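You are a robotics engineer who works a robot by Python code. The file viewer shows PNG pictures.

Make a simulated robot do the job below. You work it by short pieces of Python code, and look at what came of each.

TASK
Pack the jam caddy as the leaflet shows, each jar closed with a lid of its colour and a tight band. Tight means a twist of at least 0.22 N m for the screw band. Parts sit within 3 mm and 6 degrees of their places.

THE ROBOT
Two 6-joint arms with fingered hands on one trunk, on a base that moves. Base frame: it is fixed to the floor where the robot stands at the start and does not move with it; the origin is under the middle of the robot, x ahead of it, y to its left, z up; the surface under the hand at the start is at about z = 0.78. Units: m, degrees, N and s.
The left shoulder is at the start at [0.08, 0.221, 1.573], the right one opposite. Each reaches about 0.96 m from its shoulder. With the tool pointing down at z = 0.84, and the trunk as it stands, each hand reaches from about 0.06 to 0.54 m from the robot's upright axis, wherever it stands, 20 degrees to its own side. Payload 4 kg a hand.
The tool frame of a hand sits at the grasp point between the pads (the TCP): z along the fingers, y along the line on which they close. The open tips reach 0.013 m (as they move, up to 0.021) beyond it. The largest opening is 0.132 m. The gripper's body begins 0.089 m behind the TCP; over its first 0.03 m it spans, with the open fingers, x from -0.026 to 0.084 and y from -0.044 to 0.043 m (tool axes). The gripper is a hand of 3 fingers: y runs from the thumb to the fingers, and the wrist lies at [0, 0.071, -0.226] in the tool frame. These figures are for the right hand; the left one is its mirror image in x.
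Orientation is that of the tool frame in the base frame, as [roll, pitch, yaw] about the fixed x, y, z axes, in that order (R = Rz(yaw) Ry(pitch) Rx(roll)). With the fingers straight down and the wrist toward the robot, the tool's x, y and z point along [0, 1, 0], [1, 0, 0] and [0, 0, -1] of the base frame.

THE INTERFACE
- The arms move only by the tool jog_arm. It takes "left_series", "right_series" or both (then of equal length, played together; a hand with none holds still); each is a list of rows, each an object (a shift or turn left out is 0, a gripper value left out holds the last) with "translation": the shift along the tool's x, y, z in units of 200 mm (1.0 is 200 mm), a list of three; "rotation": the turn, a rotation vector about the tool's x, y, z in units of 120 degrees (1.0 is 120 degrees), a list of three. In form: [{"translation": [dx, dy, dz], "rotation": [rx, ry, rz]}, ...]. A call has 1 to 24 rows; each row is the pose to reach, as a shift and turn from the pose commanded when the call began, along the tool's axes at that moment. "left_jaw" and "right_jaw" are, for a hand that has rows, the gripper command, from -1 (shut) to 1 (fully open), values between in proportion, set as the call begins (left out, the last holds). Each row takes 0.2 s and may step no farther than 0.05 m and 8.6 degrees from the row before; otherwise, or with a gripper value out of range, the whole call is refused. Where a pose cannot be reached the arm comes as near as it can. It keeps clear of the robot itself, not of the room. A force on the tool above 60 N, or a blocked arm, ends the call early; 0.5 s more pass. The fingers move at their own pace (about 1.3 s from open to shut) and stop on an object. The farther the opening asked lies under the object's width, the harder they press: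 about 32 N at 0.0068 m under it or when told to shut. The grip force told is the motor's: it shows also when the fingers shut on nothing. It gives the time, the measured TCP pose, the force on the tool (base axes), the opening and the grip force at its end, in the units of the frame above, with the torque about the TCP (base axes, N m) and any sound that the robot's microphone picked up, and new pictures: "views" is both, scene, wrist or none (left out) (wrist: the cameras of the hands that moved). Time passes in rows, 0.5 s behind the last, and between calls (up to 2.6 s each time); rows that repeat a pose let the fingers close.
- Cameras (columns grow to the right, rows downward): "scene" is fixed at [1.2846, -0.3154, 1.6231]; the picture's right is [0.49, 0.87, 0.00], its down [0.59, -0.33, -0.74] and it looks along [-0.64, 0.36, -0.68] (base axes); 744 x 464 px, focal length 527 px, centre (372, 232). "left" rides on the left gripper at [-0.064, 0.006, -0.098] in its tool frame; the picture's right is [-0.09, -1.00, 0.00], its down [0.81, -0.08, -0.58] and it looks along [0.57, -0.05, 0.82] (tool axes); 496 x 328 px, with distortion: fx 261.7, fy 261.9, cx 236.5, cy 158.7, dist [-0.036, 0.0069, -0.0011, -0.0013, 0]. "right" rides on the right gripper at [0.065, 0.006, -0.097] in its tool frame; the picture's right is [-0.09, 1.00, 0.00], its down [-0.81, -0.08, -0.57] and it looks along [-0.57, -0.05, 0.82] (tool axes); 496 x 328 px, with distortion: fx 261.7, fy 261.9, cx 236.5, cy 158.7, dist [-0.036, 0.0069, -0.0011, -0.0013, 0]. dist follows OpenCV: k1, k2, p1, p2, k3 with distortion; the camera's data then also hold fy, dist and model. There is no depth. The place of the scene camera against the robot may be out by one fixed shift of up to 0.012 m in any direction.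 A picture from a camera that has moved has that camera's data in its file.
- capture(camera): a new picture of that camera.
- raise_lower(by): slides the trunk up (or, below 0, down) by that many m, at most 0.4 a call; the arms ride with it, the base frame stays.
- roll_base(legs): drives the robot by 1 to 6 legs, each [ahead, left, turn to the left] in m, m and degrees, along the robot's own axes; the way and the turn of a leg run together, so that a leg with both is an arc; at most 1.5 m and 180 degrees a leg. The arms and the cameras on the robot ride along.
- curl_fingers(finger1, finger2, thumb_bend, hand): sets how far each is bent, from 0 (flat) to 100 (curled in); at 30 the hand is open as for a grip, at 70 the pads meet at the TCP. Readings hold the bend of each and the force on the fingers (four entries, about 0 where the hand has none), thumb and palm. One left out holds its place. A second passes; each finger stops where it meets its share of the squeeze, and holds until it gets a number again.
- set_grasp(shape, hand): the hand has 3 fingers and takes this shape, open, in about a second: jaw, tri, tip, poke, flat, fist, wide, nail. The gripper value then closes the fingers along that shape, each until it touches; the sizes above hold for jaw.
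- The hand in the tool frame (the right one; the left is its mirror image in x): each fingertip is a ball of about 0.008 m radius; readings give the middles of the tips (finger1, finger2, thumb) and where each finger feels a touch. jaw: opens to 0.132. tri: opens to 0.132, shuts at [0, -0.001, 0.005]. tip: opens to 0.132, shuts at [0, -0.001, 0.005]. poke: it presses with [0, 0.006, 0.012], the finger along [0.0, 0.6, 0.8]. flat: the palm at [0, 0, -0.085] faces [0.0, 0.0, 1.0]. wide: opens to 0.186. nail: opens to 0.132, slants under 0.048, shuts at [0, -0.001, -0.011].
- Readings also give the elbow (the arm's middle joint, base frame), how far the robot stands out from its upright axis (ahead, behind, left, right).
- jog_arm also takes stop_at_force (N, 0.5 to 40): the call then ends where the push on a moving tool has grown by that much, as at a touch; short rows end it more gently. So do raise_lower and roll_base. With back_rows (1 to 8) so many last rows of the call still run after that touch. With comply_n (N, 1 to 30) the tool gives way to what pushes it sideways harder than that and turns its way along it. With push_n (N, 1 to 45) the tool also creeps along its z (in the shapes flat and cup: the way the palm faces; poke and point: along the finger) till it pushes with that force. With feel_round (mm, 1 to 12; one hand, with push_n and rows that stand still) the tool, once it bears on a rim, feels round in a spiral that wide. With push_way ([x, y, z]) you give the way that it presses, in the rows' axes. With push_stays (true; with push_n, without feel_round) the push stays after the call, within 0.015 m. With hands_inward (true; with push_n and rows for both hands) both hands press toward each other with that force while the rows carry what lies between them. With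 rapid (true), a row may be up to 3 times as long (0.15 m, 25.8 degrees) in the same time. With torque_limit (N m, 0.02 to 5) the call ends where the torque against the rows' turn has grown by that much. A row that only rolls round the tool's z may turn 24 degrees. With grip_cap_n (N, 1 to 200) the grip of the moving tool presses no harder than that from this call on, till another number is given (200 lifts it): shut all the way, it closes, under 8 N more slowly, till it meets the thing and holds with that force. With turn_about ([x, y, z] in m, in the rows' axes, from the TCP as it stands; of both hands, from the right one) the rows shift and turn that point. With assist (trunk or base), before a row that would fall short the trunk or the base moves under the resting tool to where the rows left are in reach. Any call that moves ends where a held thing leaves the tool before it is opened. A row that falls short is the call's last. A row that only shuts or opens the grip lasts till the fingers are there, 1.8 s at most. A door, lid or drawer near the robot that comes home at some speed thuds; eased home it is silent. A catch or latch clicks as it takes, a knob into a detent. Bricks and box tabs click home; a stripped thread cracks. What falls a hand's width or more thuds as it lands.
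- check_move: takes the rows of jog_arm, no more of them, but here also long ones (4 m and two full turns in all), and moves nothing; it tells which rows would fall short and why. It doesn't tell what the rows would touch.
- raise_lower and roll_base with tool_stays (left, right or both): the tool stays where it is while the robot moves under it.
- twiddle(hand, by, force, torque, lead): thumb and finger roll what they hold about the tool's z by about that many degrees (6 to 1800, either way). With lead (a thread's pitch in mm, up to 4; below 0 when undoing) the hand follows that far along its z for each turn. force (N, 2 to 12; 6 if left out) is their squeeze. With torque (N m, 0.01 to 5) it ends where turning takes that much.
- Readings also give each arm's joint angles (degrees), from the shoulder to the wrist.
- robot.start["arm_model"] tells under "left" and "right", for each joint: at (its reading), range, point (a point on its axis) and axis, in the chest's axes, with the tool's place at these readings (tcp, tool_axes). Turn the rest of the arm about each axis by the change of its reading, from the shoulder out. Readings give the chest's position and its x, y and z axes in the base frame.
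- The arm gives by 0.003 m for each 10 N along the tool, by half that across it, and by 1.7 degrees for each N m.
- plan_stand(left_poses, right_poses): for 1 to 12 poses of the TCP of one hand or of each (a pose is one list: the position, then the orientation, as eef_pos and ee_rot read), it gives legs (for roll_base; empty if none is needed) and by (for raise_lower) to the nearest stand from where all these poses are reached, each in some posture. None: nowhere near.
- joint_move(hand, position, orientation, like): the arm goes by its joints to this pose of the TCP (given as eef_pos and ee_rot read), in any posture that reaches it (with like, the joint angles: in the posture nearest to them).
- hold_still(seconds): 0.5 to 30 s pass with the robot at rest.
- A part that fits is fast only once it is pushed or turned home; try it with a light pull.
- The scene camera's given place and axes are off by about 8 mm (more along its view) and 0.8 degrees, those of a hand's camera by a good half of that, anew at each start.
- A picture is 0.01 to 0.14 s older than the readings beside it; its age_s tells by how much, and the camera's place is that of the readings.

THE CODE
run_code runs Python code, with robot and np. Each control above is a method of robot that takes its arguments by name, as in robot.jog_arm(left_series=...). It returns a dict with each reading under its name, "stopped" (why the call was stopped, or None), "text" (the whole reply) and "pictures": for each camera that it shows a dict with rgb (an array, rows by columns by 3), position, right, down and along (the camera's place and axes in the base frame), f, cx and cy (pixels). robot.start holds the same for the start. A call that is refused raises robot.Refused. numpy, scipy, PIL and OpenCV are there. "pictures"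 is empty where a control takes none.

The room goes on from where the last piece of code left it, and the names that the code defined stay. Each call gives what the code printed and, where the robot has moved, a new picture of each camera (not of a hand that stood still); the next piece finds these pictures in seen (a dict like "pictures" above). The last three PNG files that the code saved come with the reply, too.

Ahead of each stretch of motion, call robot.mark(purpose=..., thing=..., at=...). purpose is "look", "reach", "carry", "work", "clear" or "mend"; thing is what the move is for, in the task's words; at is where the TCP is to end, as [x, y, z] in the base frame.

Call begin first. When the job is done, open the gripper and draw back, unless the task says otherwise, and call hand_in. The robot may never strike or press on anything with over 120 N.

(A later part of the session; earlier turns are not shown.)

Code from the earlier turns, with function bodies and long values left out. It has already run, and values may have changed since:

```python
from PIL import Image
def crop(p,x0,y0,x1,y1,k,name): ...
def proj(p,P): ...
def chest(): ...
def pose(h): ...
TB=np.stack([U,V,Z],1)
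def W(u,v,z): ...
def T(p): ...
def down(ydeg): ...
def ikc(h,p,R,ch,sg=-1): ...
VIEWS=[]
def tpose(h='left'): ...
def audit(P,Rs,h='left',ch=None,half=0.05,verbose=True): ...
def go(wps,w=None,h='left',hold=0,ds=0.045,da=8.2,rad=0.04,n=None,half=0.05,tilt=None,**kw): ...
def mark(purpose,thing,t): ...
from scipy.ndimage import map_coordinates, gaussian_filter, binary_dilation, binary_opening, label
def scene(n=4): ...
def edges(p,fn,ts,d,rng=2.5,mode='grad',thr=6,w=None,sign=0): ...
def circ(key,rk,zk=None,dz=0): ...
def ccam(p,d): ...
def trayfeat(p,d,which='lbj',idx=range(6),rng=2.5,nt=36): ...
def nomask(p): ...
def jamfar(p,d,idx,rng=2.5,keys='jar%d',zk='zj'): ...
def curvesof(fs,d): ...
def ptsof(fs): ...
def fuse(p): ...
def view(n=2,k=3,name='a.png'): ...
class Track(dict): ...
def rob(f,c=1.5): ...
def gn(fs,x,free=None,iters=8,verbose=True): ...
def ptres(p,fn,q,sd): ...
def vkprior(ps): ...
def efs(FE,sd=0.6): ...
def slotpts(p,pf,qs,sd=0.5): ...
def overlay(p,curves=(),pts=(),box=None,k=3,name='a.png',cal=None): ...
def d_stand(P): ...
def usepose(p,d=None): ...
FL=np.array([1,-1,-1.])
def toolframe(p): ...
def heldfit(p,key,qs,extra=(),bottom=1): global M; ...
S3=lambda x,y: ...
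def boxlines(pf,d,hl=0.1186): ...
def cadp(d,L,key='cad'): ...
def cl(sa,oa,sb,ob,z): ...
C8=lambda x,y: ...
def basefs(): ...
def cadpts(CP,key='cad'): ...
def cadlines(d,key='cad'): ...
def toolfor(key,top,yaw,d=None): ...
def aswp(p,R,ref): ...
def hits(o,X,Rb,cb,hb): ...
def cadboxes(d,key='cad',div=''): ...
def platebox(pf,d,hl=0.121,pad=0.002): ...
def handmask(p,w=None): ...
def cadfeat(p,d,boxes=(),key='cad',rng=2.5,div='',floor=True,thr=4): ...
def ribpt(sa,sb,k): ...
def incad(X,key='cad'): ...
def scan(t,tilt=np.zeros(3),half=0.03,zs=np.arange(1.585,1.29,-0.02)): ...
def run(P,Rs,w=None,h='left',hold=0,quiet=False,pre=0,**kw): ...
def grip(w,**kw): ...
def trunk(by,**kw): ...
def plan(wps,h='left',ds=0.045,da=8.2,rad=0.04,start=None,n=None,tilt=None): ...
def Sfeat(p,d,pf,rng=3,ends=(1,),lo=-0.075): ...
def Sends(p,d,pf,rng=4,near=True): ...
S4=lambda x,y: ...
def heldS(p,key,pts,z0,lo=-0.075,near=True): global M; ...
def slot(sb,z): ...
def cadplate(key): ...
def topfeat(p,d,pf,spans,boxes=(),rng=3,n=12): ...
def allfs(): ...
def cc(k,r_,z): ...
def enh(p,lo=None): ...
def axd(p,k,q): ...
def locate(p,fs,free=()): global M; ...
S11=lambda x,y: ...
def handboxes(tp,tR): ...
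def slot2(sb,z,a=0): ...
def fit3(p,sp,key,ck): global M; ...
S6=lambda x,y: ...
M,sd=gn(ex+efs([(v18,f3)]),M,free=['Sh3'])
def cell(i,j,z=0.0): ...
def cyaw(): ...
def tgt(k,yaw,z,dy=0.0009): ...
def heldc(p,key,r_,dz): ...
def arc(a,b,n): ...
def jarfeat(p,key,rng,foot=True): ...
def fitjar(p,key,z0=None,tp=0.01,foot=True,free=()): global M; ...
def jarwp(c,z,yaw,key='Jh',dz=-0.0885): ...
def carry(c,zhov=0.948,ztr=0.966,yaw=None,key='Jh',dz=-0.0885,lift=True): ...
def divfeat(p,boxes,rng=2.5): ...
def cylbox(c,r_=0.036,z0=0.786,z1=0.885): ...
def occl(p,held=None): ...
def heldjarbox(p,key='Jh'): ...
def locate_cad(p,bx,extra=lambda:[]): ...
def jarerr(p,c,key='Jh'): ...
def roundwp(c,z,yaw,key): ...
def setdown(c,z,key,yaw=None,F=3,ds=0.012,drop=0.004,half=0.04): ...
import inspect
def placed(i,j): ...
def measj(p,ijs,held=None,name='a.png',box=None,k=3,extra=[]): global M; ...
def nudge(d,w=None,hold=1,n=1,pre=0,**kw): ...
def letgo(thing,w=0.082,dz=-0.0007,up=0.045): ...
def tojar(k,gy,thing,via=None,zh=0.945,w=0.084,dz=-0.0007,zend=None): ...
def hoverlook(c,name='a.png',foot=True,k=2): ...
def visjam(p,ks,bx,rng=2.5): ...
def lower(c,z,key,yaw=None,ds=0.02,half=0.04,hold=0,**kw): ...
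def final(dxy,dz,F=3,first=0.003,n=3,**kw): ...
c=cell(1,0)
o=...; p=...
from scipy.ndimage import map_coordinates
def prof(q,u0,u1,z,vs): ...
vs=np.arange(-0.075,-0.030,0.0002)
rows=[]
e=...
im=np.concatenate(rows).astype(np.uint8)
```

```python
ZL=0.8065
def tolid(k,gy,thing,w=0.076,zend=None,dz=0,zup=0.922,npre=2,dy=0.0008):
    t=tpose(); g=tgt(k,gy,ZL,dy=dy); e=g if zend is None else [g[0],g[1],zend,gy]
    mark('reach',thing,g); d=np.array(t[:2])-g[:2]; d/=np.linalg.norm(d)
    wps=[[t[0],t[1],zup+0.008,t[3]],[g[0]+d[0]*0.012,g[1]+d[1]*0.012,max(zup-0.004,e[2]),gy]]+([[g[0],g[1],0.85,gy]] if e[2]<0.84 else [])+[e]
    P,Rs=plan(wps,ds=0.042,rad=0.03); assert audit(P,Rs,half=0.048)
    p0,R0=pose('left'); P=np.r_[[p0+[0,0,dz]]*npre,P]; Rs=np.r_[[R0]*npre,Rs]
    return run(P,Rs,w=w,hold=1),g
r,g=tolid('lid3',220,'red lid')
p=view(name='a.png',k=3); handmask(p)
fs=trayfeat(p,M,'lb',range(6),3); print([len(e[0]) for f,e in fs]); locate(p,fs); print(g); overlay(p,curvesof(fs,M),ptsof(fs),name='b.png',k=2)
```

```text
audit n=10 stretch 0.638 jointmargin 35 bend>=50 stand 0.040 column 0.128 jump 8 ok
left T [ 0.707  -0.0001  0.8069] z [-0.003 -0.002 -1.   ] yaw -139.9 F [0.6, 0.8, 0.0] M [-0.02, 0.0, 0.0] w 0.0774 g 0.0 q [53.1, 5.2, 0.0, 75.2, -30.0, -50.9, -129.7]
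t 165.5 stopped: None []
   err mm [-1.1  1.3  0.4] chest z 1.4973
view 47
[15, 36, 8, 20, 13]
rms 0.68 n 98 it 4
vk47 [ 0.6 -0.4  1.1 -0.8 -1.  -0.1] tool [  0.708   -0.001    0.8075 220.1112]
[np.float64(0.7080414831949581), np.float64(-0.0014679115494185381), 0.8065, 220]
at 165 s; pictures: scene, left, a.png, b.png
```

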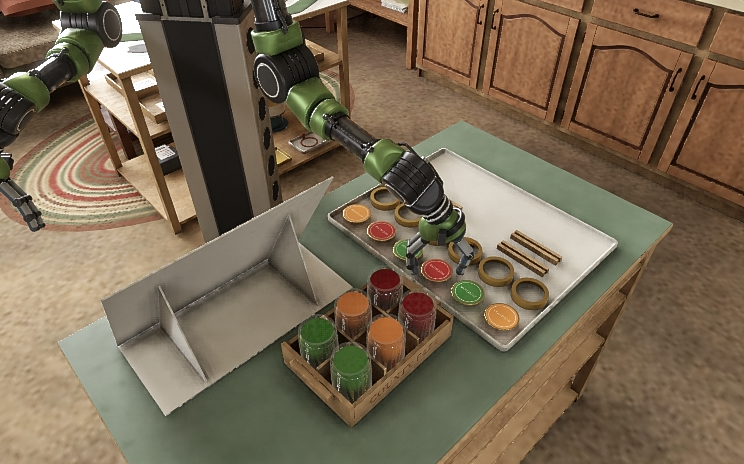

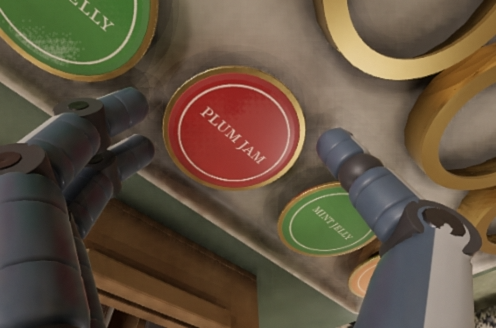

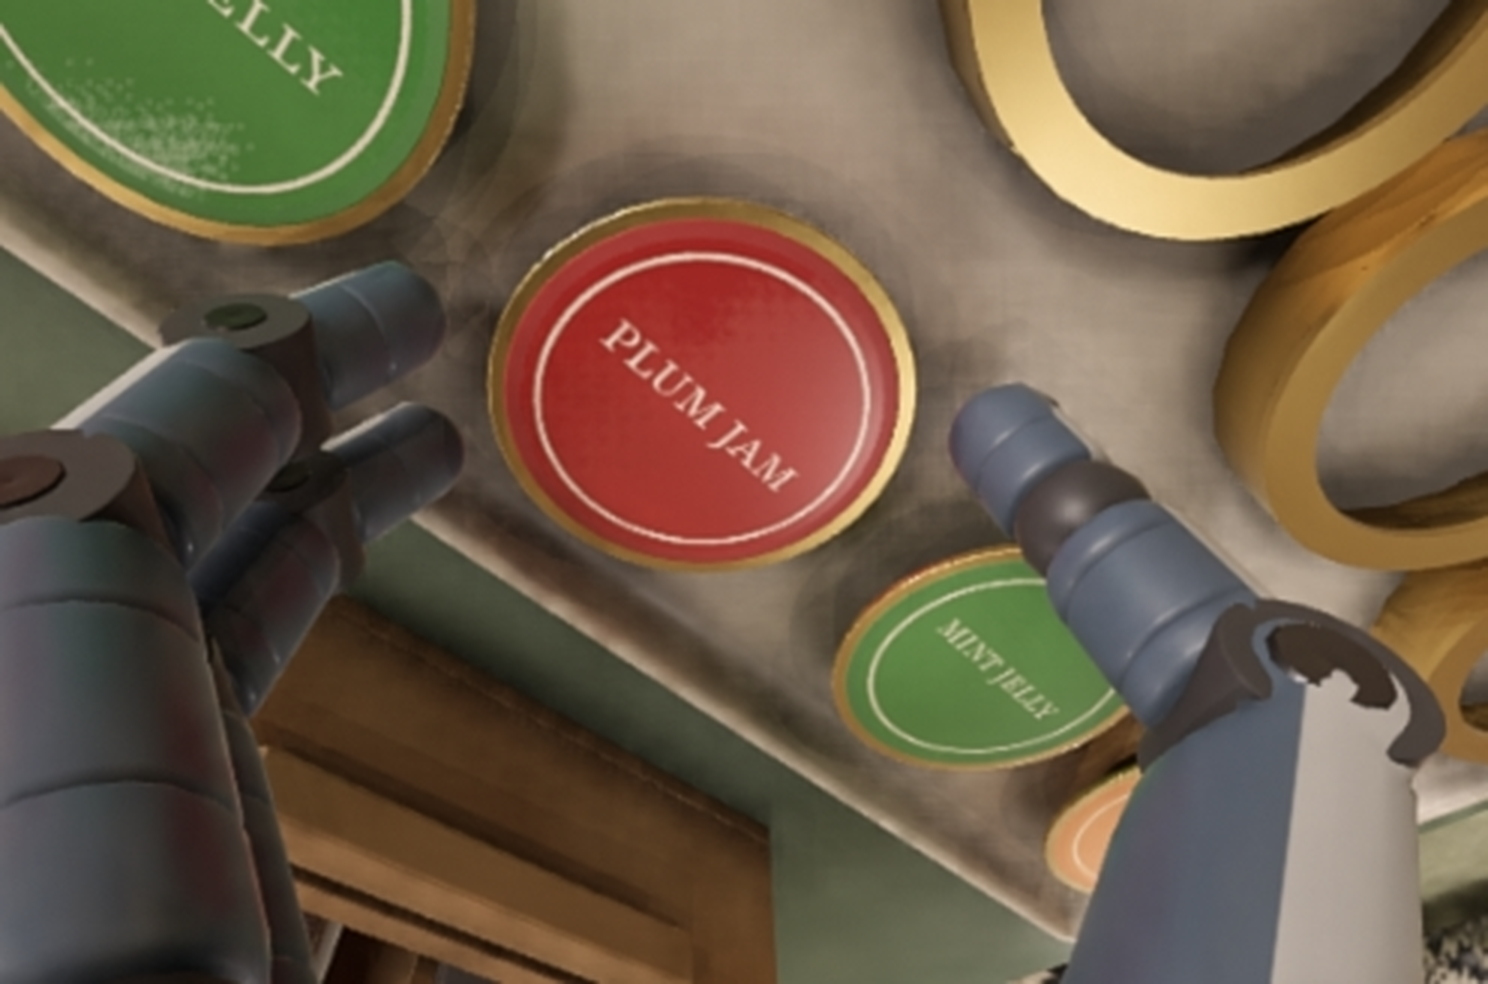

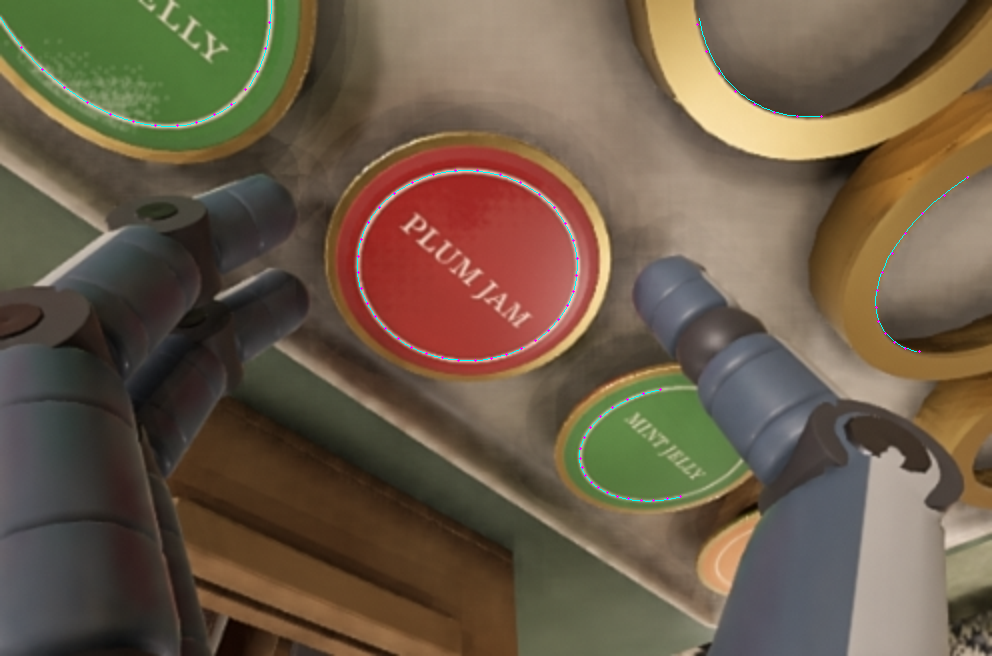

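```python
M['rlo']=np.array([0.0328]); M['zlt']=np.array([0.8022]); M['zlb']=np.array([0.8005])
a0=np.radians(310)
for rng in (3,2):
    f1=circ('lid3','rlo','zlt'); f2=circ('lid3','rlo','zlb')
    fs2=[(f1,edges(p,f1,a0+np.radians(np.linspace(-85,85,30)),M,rng,'grad',4)),(f2,edges(p,f2,a0+np.radians(np.linspace(110,250,30)),M,rng,'grad',4))]
    M,sd=gn(efs([(p,fs2)]),M,free=['rlo','zlt','zlb'])
print(M['rlo'],M['zlt'],M['zlb'],sd); overlay(p,curvesof(fs2,M),ptsof(fs2),box=(130,50,340,200),name='b.png',k=6)
print(p['tips'], T(p['tips']))
crop(p,300,0,496,200,6,'a.png')
```

```text
rms 0.76 n 60 it 5
rms 0.55 n 41 it 3
[0.0328] [0.8024] [0.8034] {'rlo': array([0.0001]), 'zlt': array([0.0002]), 'zlb': array([0.0004])}
[[-0.0119  0.0467  0.0046]
 [ 0.0126  0.0466  0.0052]
 [ 0.0004 -0.0472  0.0043]] [[-0.0003  0.0482  0.0046]
 [ 0.0234  0.0422  0.0052]
 [-0.011  -0.0459  0.0043]]
at 165 s; pictures: b.png, a.png
```

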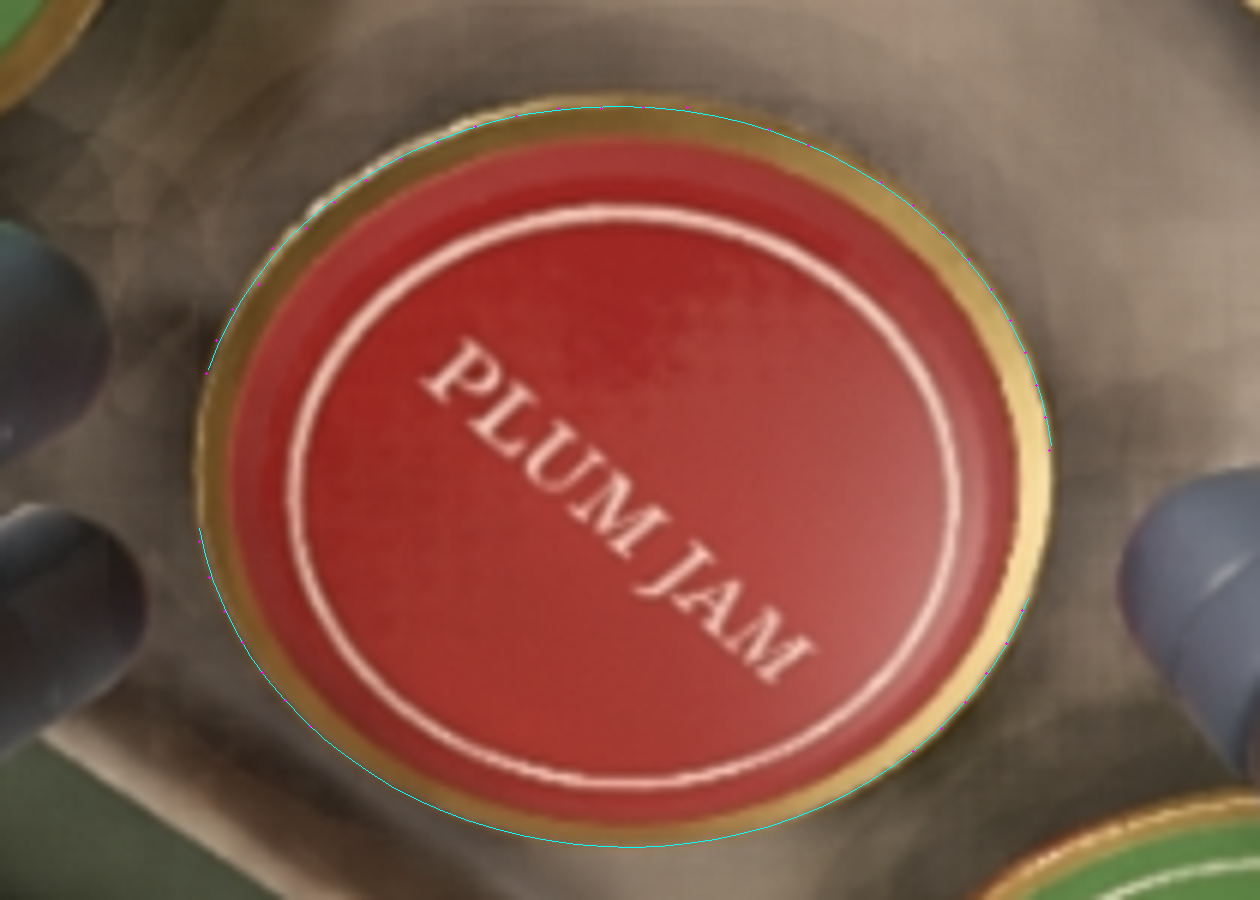

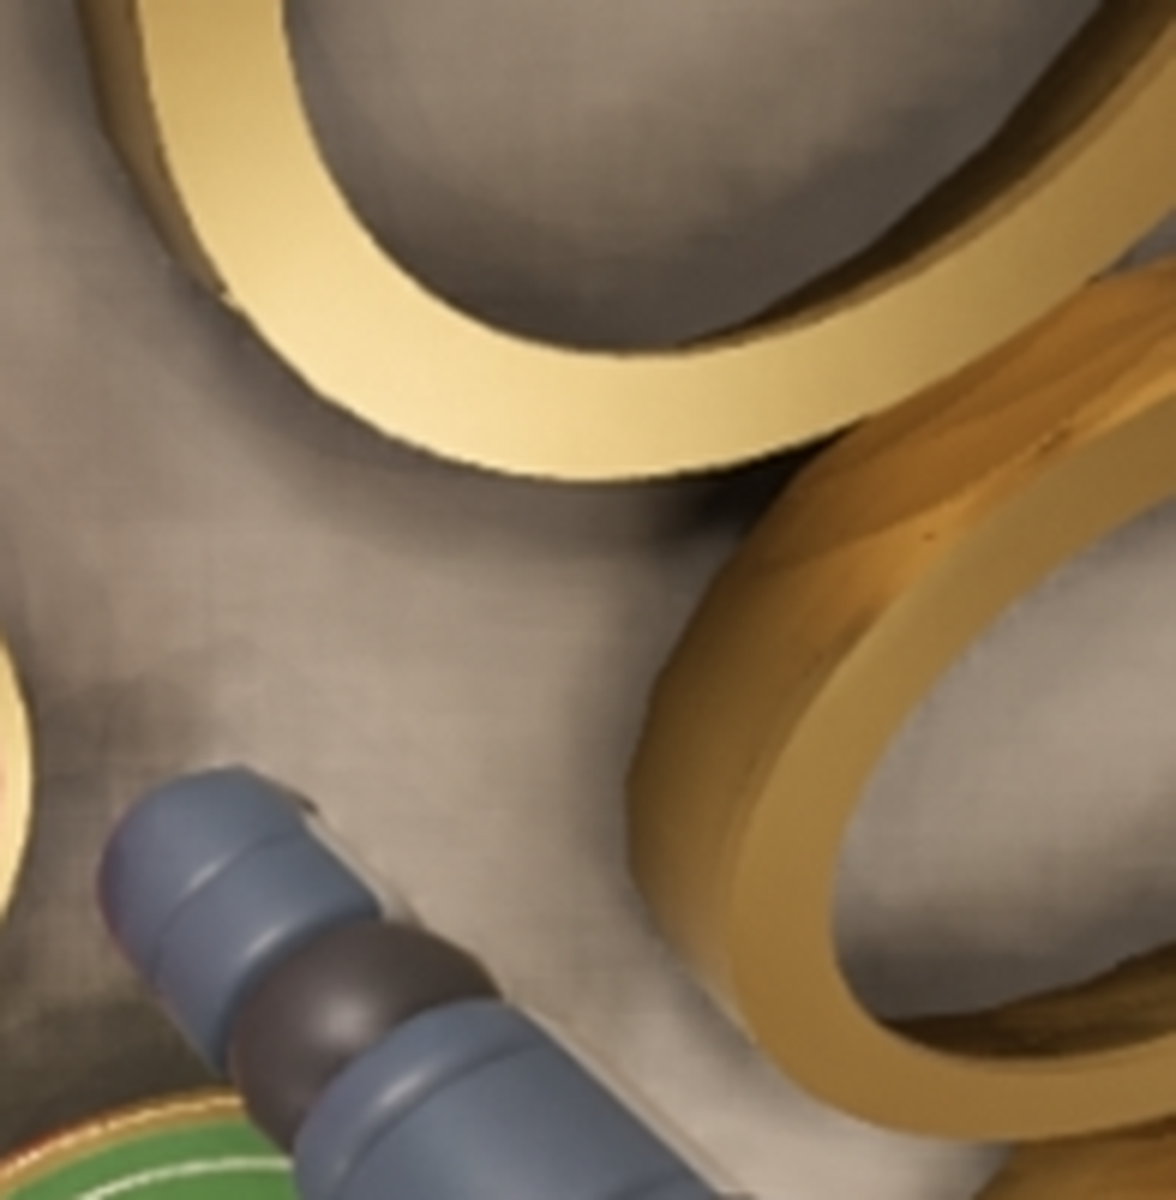

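```python
g[2]=0.8063
t=tpose(); g2=list(t+(np.array(g)-t)*[0.7,0.7,0.7,1])
r=go([g2],w=0.05,n=1,hold=2,grip_cap_n=10)
print(r['left_finger forces'],r['left_fingertips']); print([k for k in r if 'touch' in k], [r[k] for k in r if 'touch' in k])
p=view(name='a.png',k=3); handmask(p)
def lidfeat(p,key,rng):
    q=nomask(p); fn=heldc(p,key,'rlw',0); ts=np.linspace(0,2*np.pi,48,endpoint=False); out=[(fn,edges(q,fn,ts,M,rng,'ridge',6,w=[0,0,1]))]
    return out
def fitlid(p,key='Lid',tp=0.02):
    global M
    x0=M[key].copy()
    for rng in (5,2.5,1.8):
        fs=lidfeat(p,key,rng); M,sd=gn([lambda d:(d[key]-x0)/[0.003,0.003,0.002,tp,tp]]+efs([(p,fs)],0.3),M,free=[key],verbose=False)
    print(key,(M[key][:3]*1000).round(1),np.degrees(M[key][3:]).round(2),sum(len(e[0]) for f,e in fs),'sd',(sd[key][:3]*1000).round(2),np.degrees(sd[key][3:]).round(2)); return fs
M['Lid']=np.array([0,-0.0008,-0.004,0,0.]); fl=fitlid(p)
```

```text
audit n=1 stretch 0.618 jointmargin 43 bend>=51 stand 0.054 column 0.130 jump 0 ok
left T [ 0.7073 -0.0019  0.8067] z [-0.003 -0.002 -1.   ] yaw -139.9 F [0.4, -0.6, 0.4] M [0.02, 0.03, 0.0] w 0.0493 g 0.0 q [53.0, 5.2, 0.0, 75.1, -30.1, -50.9, -129.5]
t 167.3 stopped: stopped in row 3 (left hand): the held thing left the tool; the commanded pose is now the measured one []
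   err mm [-0.8 -0.5  0. ] chest z 1.4973
[0.0, 0.0, 0.0, 0.1, 0.0, 0.0] [[-0.012, 0.0327, 0.0046], [0.0121, 0.0328, 0.0058], [0.0, -0.0339, 0.0027]]
[] []
view 48
Lid [-1.  -0.7 -1.8] [-1.61 -2.6 ] 22 sd [0.16 0.07 0.29] [0.52 0.53]
at 167 s; pictures: scene, left, a.png
```

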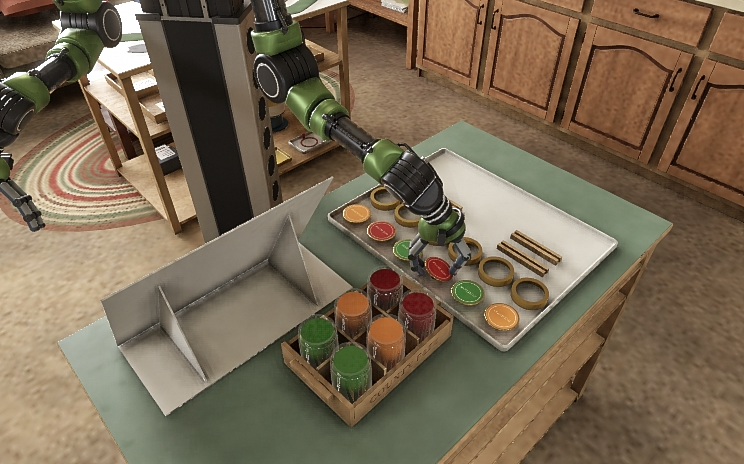

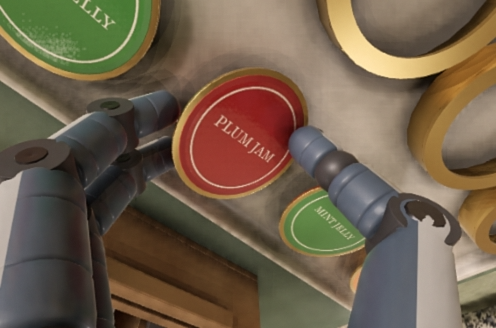

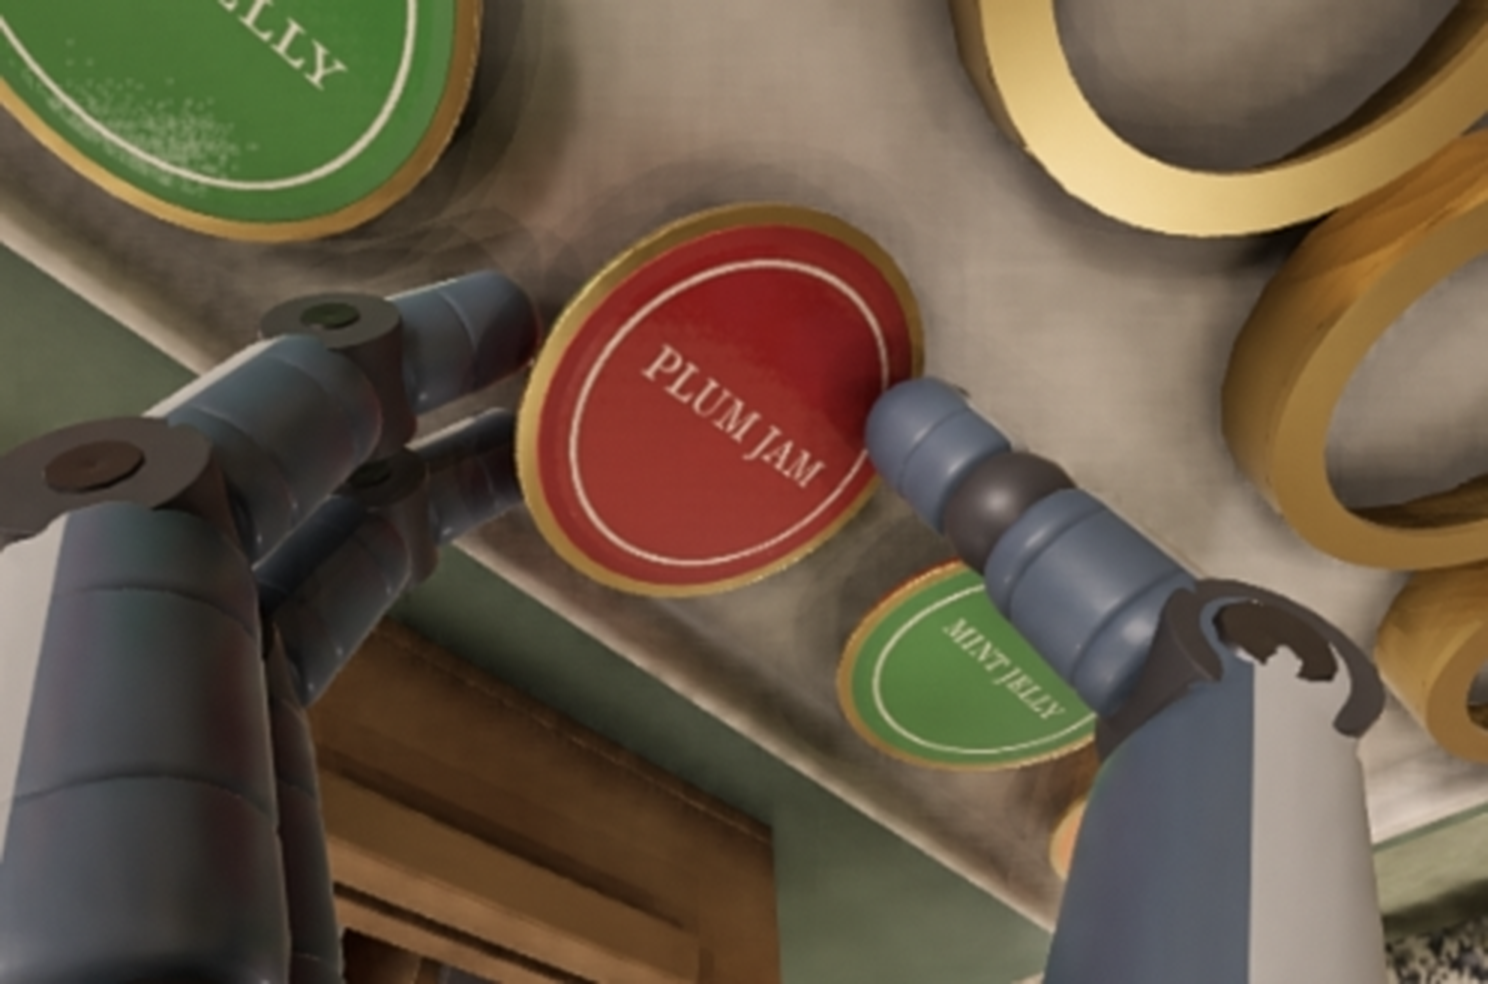

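```python
q=p
# rough start from picked points on the white ring
pts=np.array([(775,262),(850,290),(885,375),(800,520),(690,563),(610,540),(572,450),(610,345),(690,280)])/3-0.33
def rr(d):
    X=heldc(q,'Lid','rlw',0)(d,np.linspace(0,2*np.pi,360)); uv=proj(ccam(q,d),X); return np.array([np.linalg.norm(uv-a,axis=1).min() for a in pts])
for t0 in (0.45,-0.45):
    M['Lid']=np.array([0,0.004,-0.003,t0,0.]); M,sd=gn([rr],M,free=['Lid'],iters=30); fl=fitlid(q,tp=0.3)
    print(M['Lid'])
    if t0>0: keep=M['Lid'].copy()
print(FL)
fs=trayfeat(q,M,'lb',[2,4,5],3)+trayfeat(q,M,'b',[3],3); locate(q,fs)
s=scene(3); crop(s,380,220,500,320,10,'b.png')
```

```text
rms 0.43 n 9 it 22
Lid [-0.4  4.7 -1.1] [-22.87  -1.91] 45 sd [0.08 0.03 0.14] [0.19 0.18]
[-0.0004  0.0047 -0.0011 -0.3991 -0.0334]
rms 0.41 n 9 it 15
Lid [-0.5  4.7 -1. ] [-22.87  -1.89] 45 sd [0.08 0.03 0.14] [0.19 0.18]
[-0.0005  0.0047 -0.001  -0.3992 -0.033 ]
[ 1. -1. -1.]
rms 0.80 n 65 it 4
vk48 [ 0.1  0.4  0.4 -0.5 -0.  -0.6] tool [  0.7079  -0.0021   0.807  220.0756]
at 167 s; pictures: b.png
```

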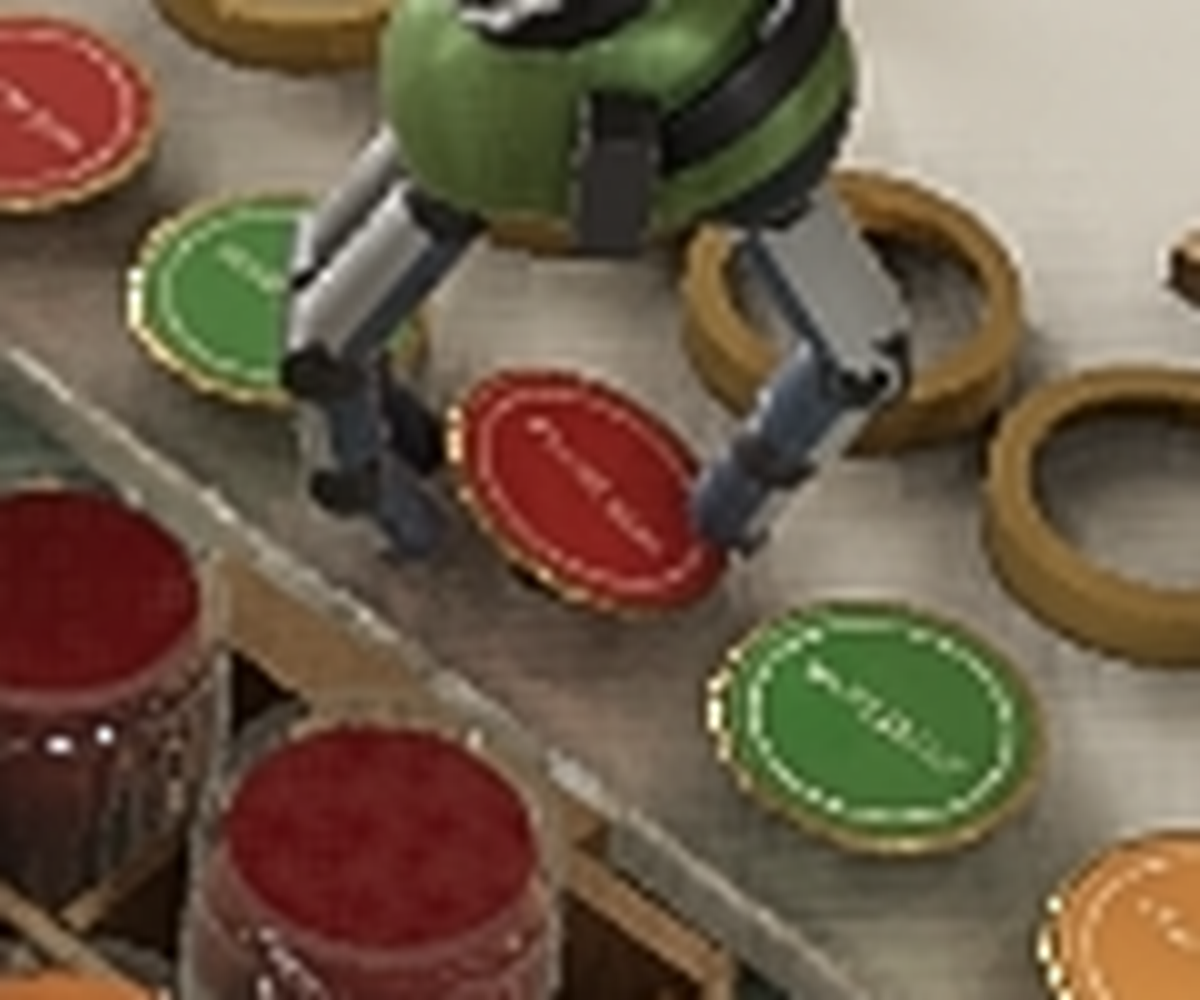

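```python
for i,q_ in enumerate(VIEWS):
    if 'tips' in q_: print(i,q_['w'],(np.array(q_['tips'])*1000).round(1).tolist())
print(r['text'])
```

```text
0 0.132 [[-12.0, 74.0, 5.0], [11.8, 73.8, 4.8], [0.1, -74.9, 4.1]]
1 0.1 [[-12.1, 58.0, 5.1], [12.0, 58.2, 4.9], [0.2, -59.1, 4.1]]
2 0.03 [[-12.0, 22.6, 5.0], [12.0, 23.2, 5.0], [-0.0, -24.0, 3.9]]
3 0.0 [[-12.1, 6.9, 4.9], [11.9, 7.0, 4.9], [0.1, -8.1, 3.5]]
4 0.0 [[-12.1, 6.9, 4.9], [11.9, 7.0, 4.9], [-0.4, -8.1, 3.0]]
5 0.0014 [[-12.1, 6.9, 4.9], [11.9, 7.0, 4.9], [-0.1, -8.7, 2.8]]
6 0.0016 [[-12.2, 6.0, 5.1], [11.9, 5.6, 5.3], [-0.1, -8.7, 2.8]]
7 0.0287 [[-12.2, 22.0, 4.7], [12.1, 22.3, 5.0], [0.3, -22.7, 4.6]]
8 0.0287 [[-12.2, 22.0, 4.7], [12.1, 22.3, 5.0], [0.3, -22.7, 4.6]]
9 0.0031 [[-12.0, 7.9, 5.2], [12.2, 7.3, 4.8], [0.5, -8.0, 2.3]]
10 0.003 [[-12.0, 7.9, 5.2], [12.2, 7.3, 4.8], [0.5, -8.0, 2.3]]
11 0.0023 [[-12.0, 7.9, 5.2], [11.6, 5.8, 5.0], [-0.5, -8.8, 3.1]]
12 0.0247 [[-12.4, 20.0, 4.8], [12.2, 20.2, 4.6], [-0.1, -21.3, 4.5]]
13 0.0247 [[-12.4, 20.0, 4.8], [12.2, 20.2, 4.6], [-0.1, -21.3, 4.5]]
14 0.0031 [[-12.3, 8.4, 4.5], [11.3, 8.9, 5.2], [0.0, -7.0, 1.9]]
15 0.0031 [[-12.7, 7.8, 3.8], [11.3, 8.9, 5.2], [0.0, -7.0, 1.9]]
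16 0.0033 [[-12.7, 7.8, 3.8], [11.3, 8.9, 5.2], [0.0, -7.0, 1.9]]
17 0.003 [[-11.7, 8.2, 5.2], [11.9, 7.3, 3.4], [-0.1, -8.5, 2.8]]
18 0.003 [[-11.7, 8.2, 5.2], [11.9, 7.3, 3.4], [-0.1, -8.5, 2.8]]
19 0.003 [[-11.7, 8.2, 5.2], [11.9, 7.3, 3.4], [-0.1, -8.5, 2.8]]
20 0.0029 [[-11.8, 7.1, 4.2], [11.9, 7.3, 3.4], [-0.1, -8.5, 2.8]]
21 0.0852 [[-11.8, 50.1, 5.2], [12.1, 50.6, 4.7], [0.5, -52.4, 4.0]]
22 0.0562 [[-12.2, 37.2, 5.0], [12.0, 37.2, 5.6], [0.2, -35.6, 3.2]]
23 0.0559 [[-12.7, 36.4, 4.5], [12.0, 37.2, 5.6], [0.2, -35.6, 3.2]]
24 0.0559 [[-12.7, 36.4, 4.5], [12.0, 37.2, 5.6], [0.2, -35.6, 3.2]]
25 0.0801 [[-11.6, 47.8, 4.9], [12.2, 48.6, 4.1], [-0.5, -50.1, 3.9]]
26 0.0849 [[-13.0, 50.9, 4.9], [11.7, 50.5, 4.5], [-0.3, -52.2, 4.0]]
27 0.0563 [[-12.1, 36.5, 4.5], [12.4, 37.0, 4.9], [0.3, -35.5, 2.8]]
28 0.0563 [[-12.1, 36.5, 4.5], [12.4, 37.0, 4.9], [0.3, -35.5, 2.8]]
29 0.0563 [[-12.1, 36.5, 4.5], [12.4, 37.0, 4.9], [0.3, -35.5, 2.8]]
30 0.0845 [[-11.5, 50.2, 6.5], [12.2, 49.8, 4.9], [0.1, -51.1, 4.3]]
31 0.0567 [[-12.0, 38.3, 4.5], [12.3, 37.9, 4.6], [0.6, -35.1, 2.9]]
32 0.0567 [[-11.4, 37.8, 5.2], [12.3, 37.9, 4.6], [0.6, -35.1, 2.9]]
33 0.0566 [[-12.1, 37.9, 4.7], [12.3, 37.9, 4.6], [0.6, -35.1, 2.9]]
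34 0.0811 [[-11.9, 48.5, 4.6], [12.3, 47.6, 5.5], [-0.3, -49.3, 3.2]]
35 0.056 [[-11.5, 36.6, 4.5], [11.4, 38.0, 4.8], [-0.1, -35.9, 4.1]]
36 0.0558 [[-11.5, 36.6, 4.5], [11.4, 38.0, 4.8], [-0.1, -35.9, 4.1]]
37 0.0558 [[-11.5, 36.6, 4.5], [11.4, 38.0, 4.8], [-0.1, -35.9, 4.1]]
38 0.082 [[-11.8, 49.0, 6.0], [12.0, 48.2, 4.5], [-0.3, -50.4, 4.7]]
39 0.082 [[-11.8, 49.0, 6.0], [12.0, 48.2, 4.5], [-0.3, -50.4, 4.7]]
40 0.0567 [[-11.9, 38.5, 5.0], [11.5, 38.6, 4.5], [-0.1, -34.5, 3.2]]
41 0.0567 [[-11.9, 38.5, 5.0], [11.5, 38.6, 4.5], [-0.1, -34.5, 3.2]]
42 0.0567 [[-11.9, 38.5, 5.0], [11.5, 38.6, 4.5], [-0.1, -34.5, 3.2]]
43 0.079 [[-12.4, 48.4, 5.2], [11.7, 48.3, 5.5], [0.5, -49.0, 4.0]]
44 0.0561 [[-11.8, 38.3, 4.2], [11.5, 38.1, 4.6], [0.0, -34.8, 3.3]]
45 0.0561 [[-11.8, 38.3, 4.2], [11.5, 38.1, 4.6], [0.0, -34.8, 3.3]]
46 0.0561 [[-11.8, 38.3, 4.2], [11.5, 38.1, 4.6], [0.0, -34.8, 3.3]]
47 0.0774 [[-11.9, 46.7, 4.6], [12.6, 46.6, 5.2], [0.4, -47.2, 4.3]]
48 0.0493 [[-12.0, 32.7, 4.6], [12.1, 32.8, 5.8], [0.0, -33.9, 2.7]]
time_s: 167.3
left_eef_pos: [0.687, 0.1681, 0.8067]
left_ee_rot: [179.8, 0.0, -36.0]
left_force: [0.4, -0.6, 0.4]
left_mean force: [0.04, -0.1, 0.25]
left_ft_torque: [0.02, 0.03, 0.0]
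left_width: 0.0493
left_gripper_force: 0.0
left_shape: jaw
left_bend: [55.0, 55.0, 55.0]
left_finger forces: [0.0, 0.0, 0.0, 0.1, 0.0, 0.0]
left_fingertips: [[-0.012, 0.0327, 0.0046], [0.0121, 0.0328, 0.0058], [0.0, -0.0339, 0.0027]]
left_joint angles: [53.0, 5.2, 0.0, 75.1, -30.1, -50.9, -129.5]
left_elbow: [0.3287, 0.0136, 1.1311]
right_eef_pos: [0.2451, -0.5915, 0.9124]
right_ee_rot: [179.8, 26.2, 157.5]
right_force: [-0.3, -0.3, 0.2]
right_mean force: [-0.04, 0.31, -0.03]
right_ft_torque: [0.01, 0.02, 0.04]
right_width: 0.1321
right_gripper_force: 0.0
right_shape: jaw
right_bend: [30.0, 30.0, 30.0]
right_finger forces: [0.1, 0.0, 0.0, 0.0, 0.0, 0.0]
right_fingertips: [[0.012, 0.074, 0.0051], [-0.013, 0.0746, 0.0051], [-0.0003, -0.0749, 0.0037]]
right_joint angles: [-0.8, -24.5, 0.0, 116.5, -37.8, -63.3, -84.6]
right_elbow: [-0.1007, -0.2944, 1.1408]
left joints allow a turn about the tool's z of: [20.0, -320.0]
trunk travel left (down, up): [-0.751, 0.089]
robot x, y, heading: [0.0636, -0.1335, -36.3]
stands out: [0.45, 0.29, 0.684, 0.346]
chest position: [0.0658, -0.134, 1.4973]
chest axes: [[0.8064, -0.5913, -0.001], [0.5913, 0.8064, -0.0006], [0.0011, -0.0001, 1.0]]
stopped in row 3 (left hand): the held thing left the tool; the commanded pose is now the measured one
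at 167 s; pictures: none, as the robot has not moved
```

```python
t=tpose(); yd=np.array([np.cos(np.radians(220)),np.sin(np.radians(220))])
mark('mend','red lid',[t[0]+0.003*yd[0],t[1]+0.003*yd[1],t[2]+0.011])
r=nudge([0.003*yd[0],0.003*yd[1],0.011],n=3,hold=0)
p=view(name='a.png',k=3); handmask(p)
fs=trayfeat(p,M,'lb',[2,4,5],3)+trayfeat(p,M,'b',[3],3); locate(p,fs)
M['Lid']=np.array([0,0.007,-0.015,0,0.]); fl=fitlid(p,tp=0.1); print(T(toolframe(p)(M,M['Lid'][:3])))
overlay(p,curvesof(fl,M),ptsof(fl),name='a.png')
```

```text
left T [ 0.7072 -0.0017  0.8072] z [-0.003 -0.002 -1.   ] yaw -139.9 F [-0.1, -0.2, -0.3] M [0.01, 0.01, 0.03] w 0.0496 g 0.1 q [53.0, 5.2, 0.0, 75.3, -30.1, -51.0, -129.5]
t 168.0 stopped: stopped in row 2 (left hand): the held thing left the tool; the commanded pose is now the measured one []
   err mm [  1.6   2.3 -10.8] chest z 1.4973
view 49
rms 0.81 n 65 it 4
vk49 [ 0.1  0.4  0.5 -0.5 -0.1 -0.6] tool [  0.7078  -0.002    0.8075 220.0753]
Lid [ -2.2   8.  -14.5] [-2.82  0.47] 16 sd [0.16 0.1  0.5 ] [0.88 0.73]
[[0.7125 0.0048 0.7929]]
at 168 s; pictures: scene, a.png
```

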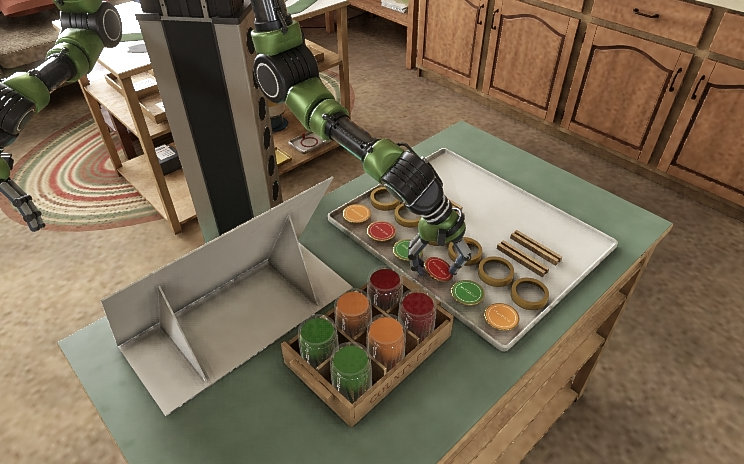

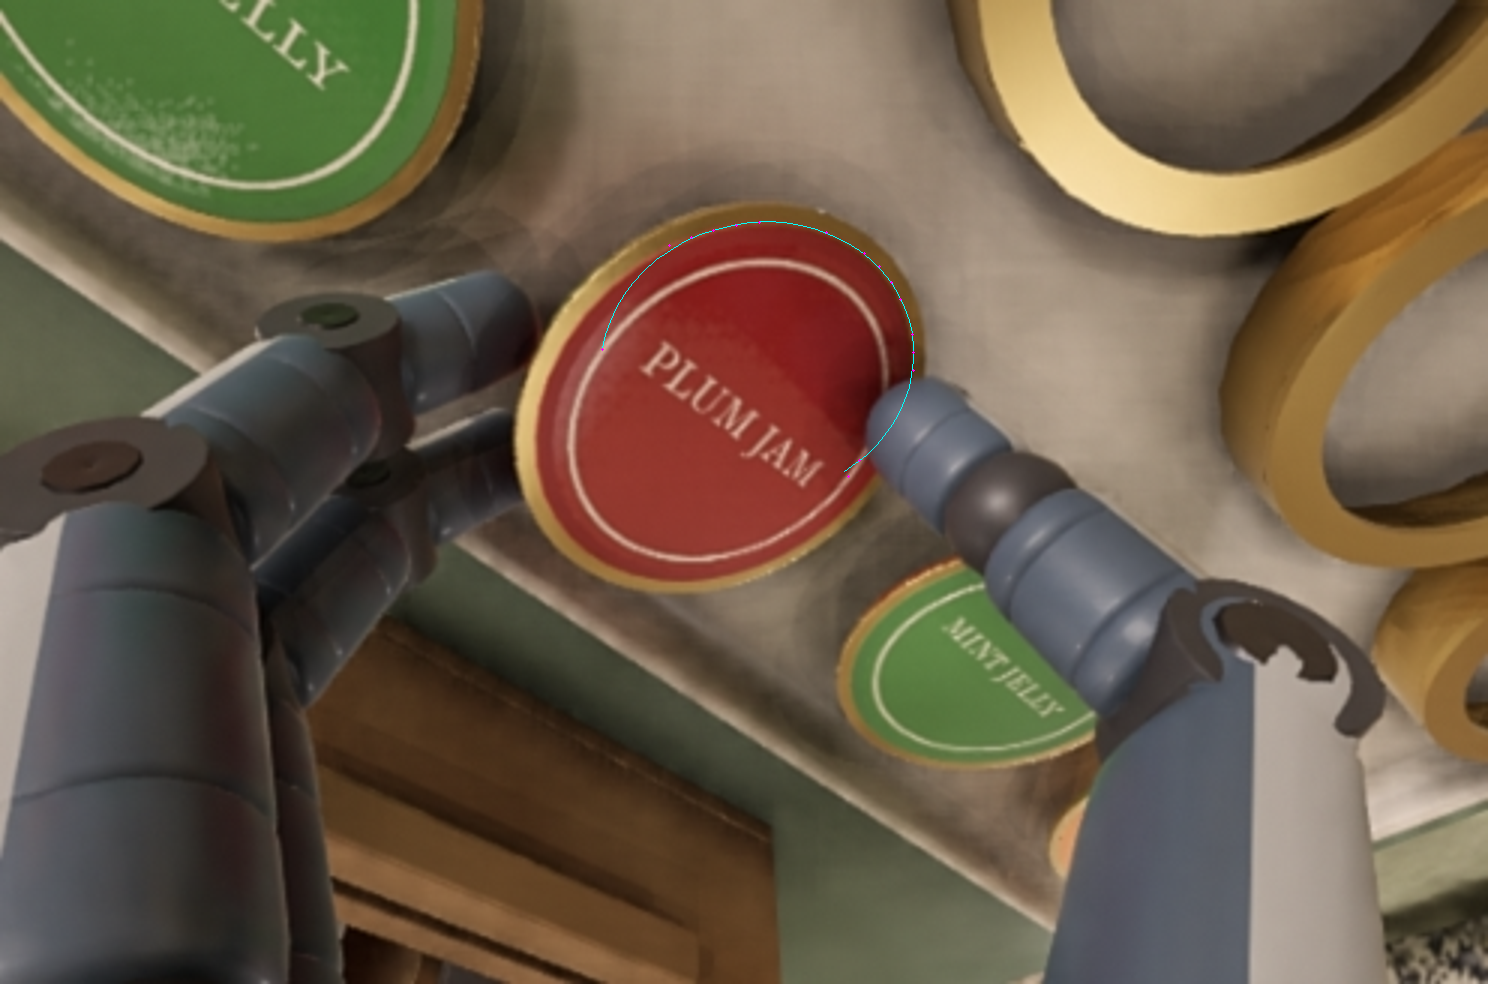

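```python
r=nudge([0.002*yd[0],0.002*yd[1],0.011],n=3,hold=0,w=0.054)
p=view(name='a.png',k=3); handmask(p)
fs=trayfeat(p,M,'lb',[2,4,5],3)+trayfeat(p,M,'b',[3],3); locate(p,fs)
```

```text
left T [ 0.7066 -0.0032  0.8169] z [-0.003 -0.002 -1.   ] yaw -139.9 F [0.5, 0.2, 0.0] M [0.02, 0.03, -0.01] w 0.0531 g 0.0 q [52.7, 4.6, 0.0, 77.7, -29.5, -52.6, -130.4]
t 168.9 stopped: None []
   err mm [ 0.3  0.  -1.6] chest z 1.4973
view 50
rms 0.75 n 76 it 3
vk50 [ 0.5 -0.2  0.4 -0.7  0.3 -0.3] tool [  0.7067  -0.0036   0.8171 220.1424]
at 169 s; pictures: scene, left, a.png
```

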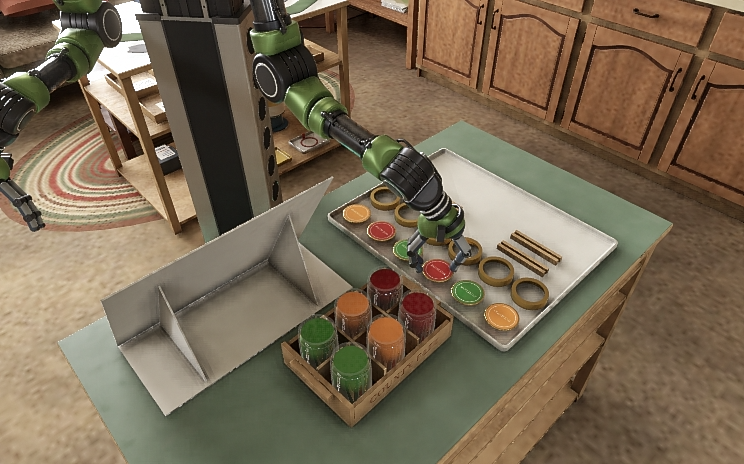

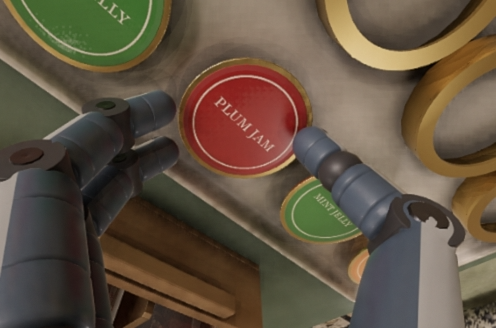

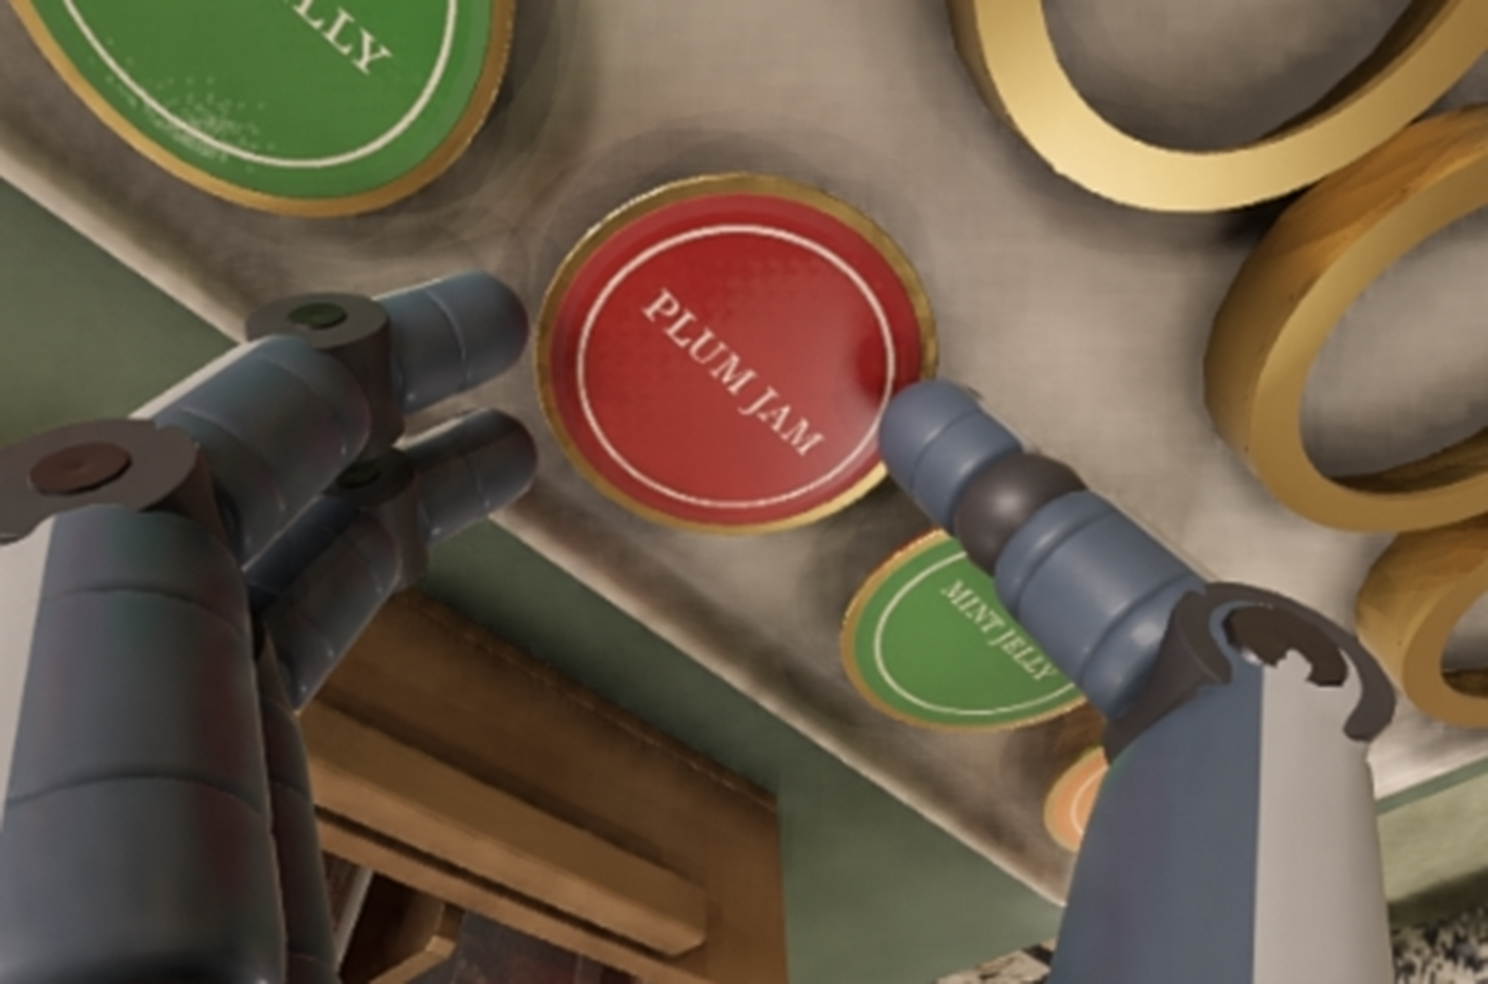

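```python
def freelid(p,k,rngs=(9,4,2)):
    global M
    fn=circ(k,'rlw','zl'); ts=np.linspace(0,2*np.pi,48,endpoint=False)
    for rng in rngs:
        fs=[(fn,edges(p,fn,ts,M,rng,'ridge',15,w=[0,0,1]))]; M,sd=gn(efs([(p,fs)]),M,free=[k],verbose=False)
    print(k,M[k].round(4),len(fs[0][1][0])); return fs
old=M['lid3'].copy(); M['lid3']=old-0.0035*yd
fl=freelid(p,'lid3',(5,3,2)); print((M['lid3']-old)*1000); overlay(p,curvesof(fl,M),ptsof(fl),name='b.png',k=2)
ZL=0.8028
g=tgt('lid3',220,ZL,dy=0.0008); t=tpose()
mark('mend','red lid',g)
P,Rs=plan([[g[0],g[1],t[2],220]],n=1); P2,Rs2=plan([g],n=2,start=(P[-1],Rs[-1]))
r=run(np.r_[P,P,P2],np.r_[Rs,Rs,Rs2],w=0.076)
p=view(name='a.png',k=3); handmask(p)
fs=trayfeat(p,M,'lb',range(6),3); locate(p,fs); print(g)
```

```text
lid3 [ 0.7095 -0.0002] 44
[2.0921 1.8134]
left T [0.7102 0.0011 0.8027] z [-0.003 -0.002 -1.   ] yaw -139.9 F [0.2, -0.4, 0.2] M [-0.01, 0.02, 0.03] w 0.0758 g 0.1 q [53.3, 5.8, 0.0, 73.8, -30.3, -50.0, -129.3]
t 170.2 stopped: None []
   err mm [ 0.   0.8 -0.1] chest z 1.4973
view 51
rms 0.64 n 103 it 5
vk51 [ 0.3 -0.   0.4 -0.8 -0.4 -0.8] tool [  0.71     0.0007   0.803  220.1138]
[np.float64(0.710133629306111), np.float64(0.0003455070473526058), 0.8028, 220]
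at 170 s; pictures: scene, left, b.png, a.png
```

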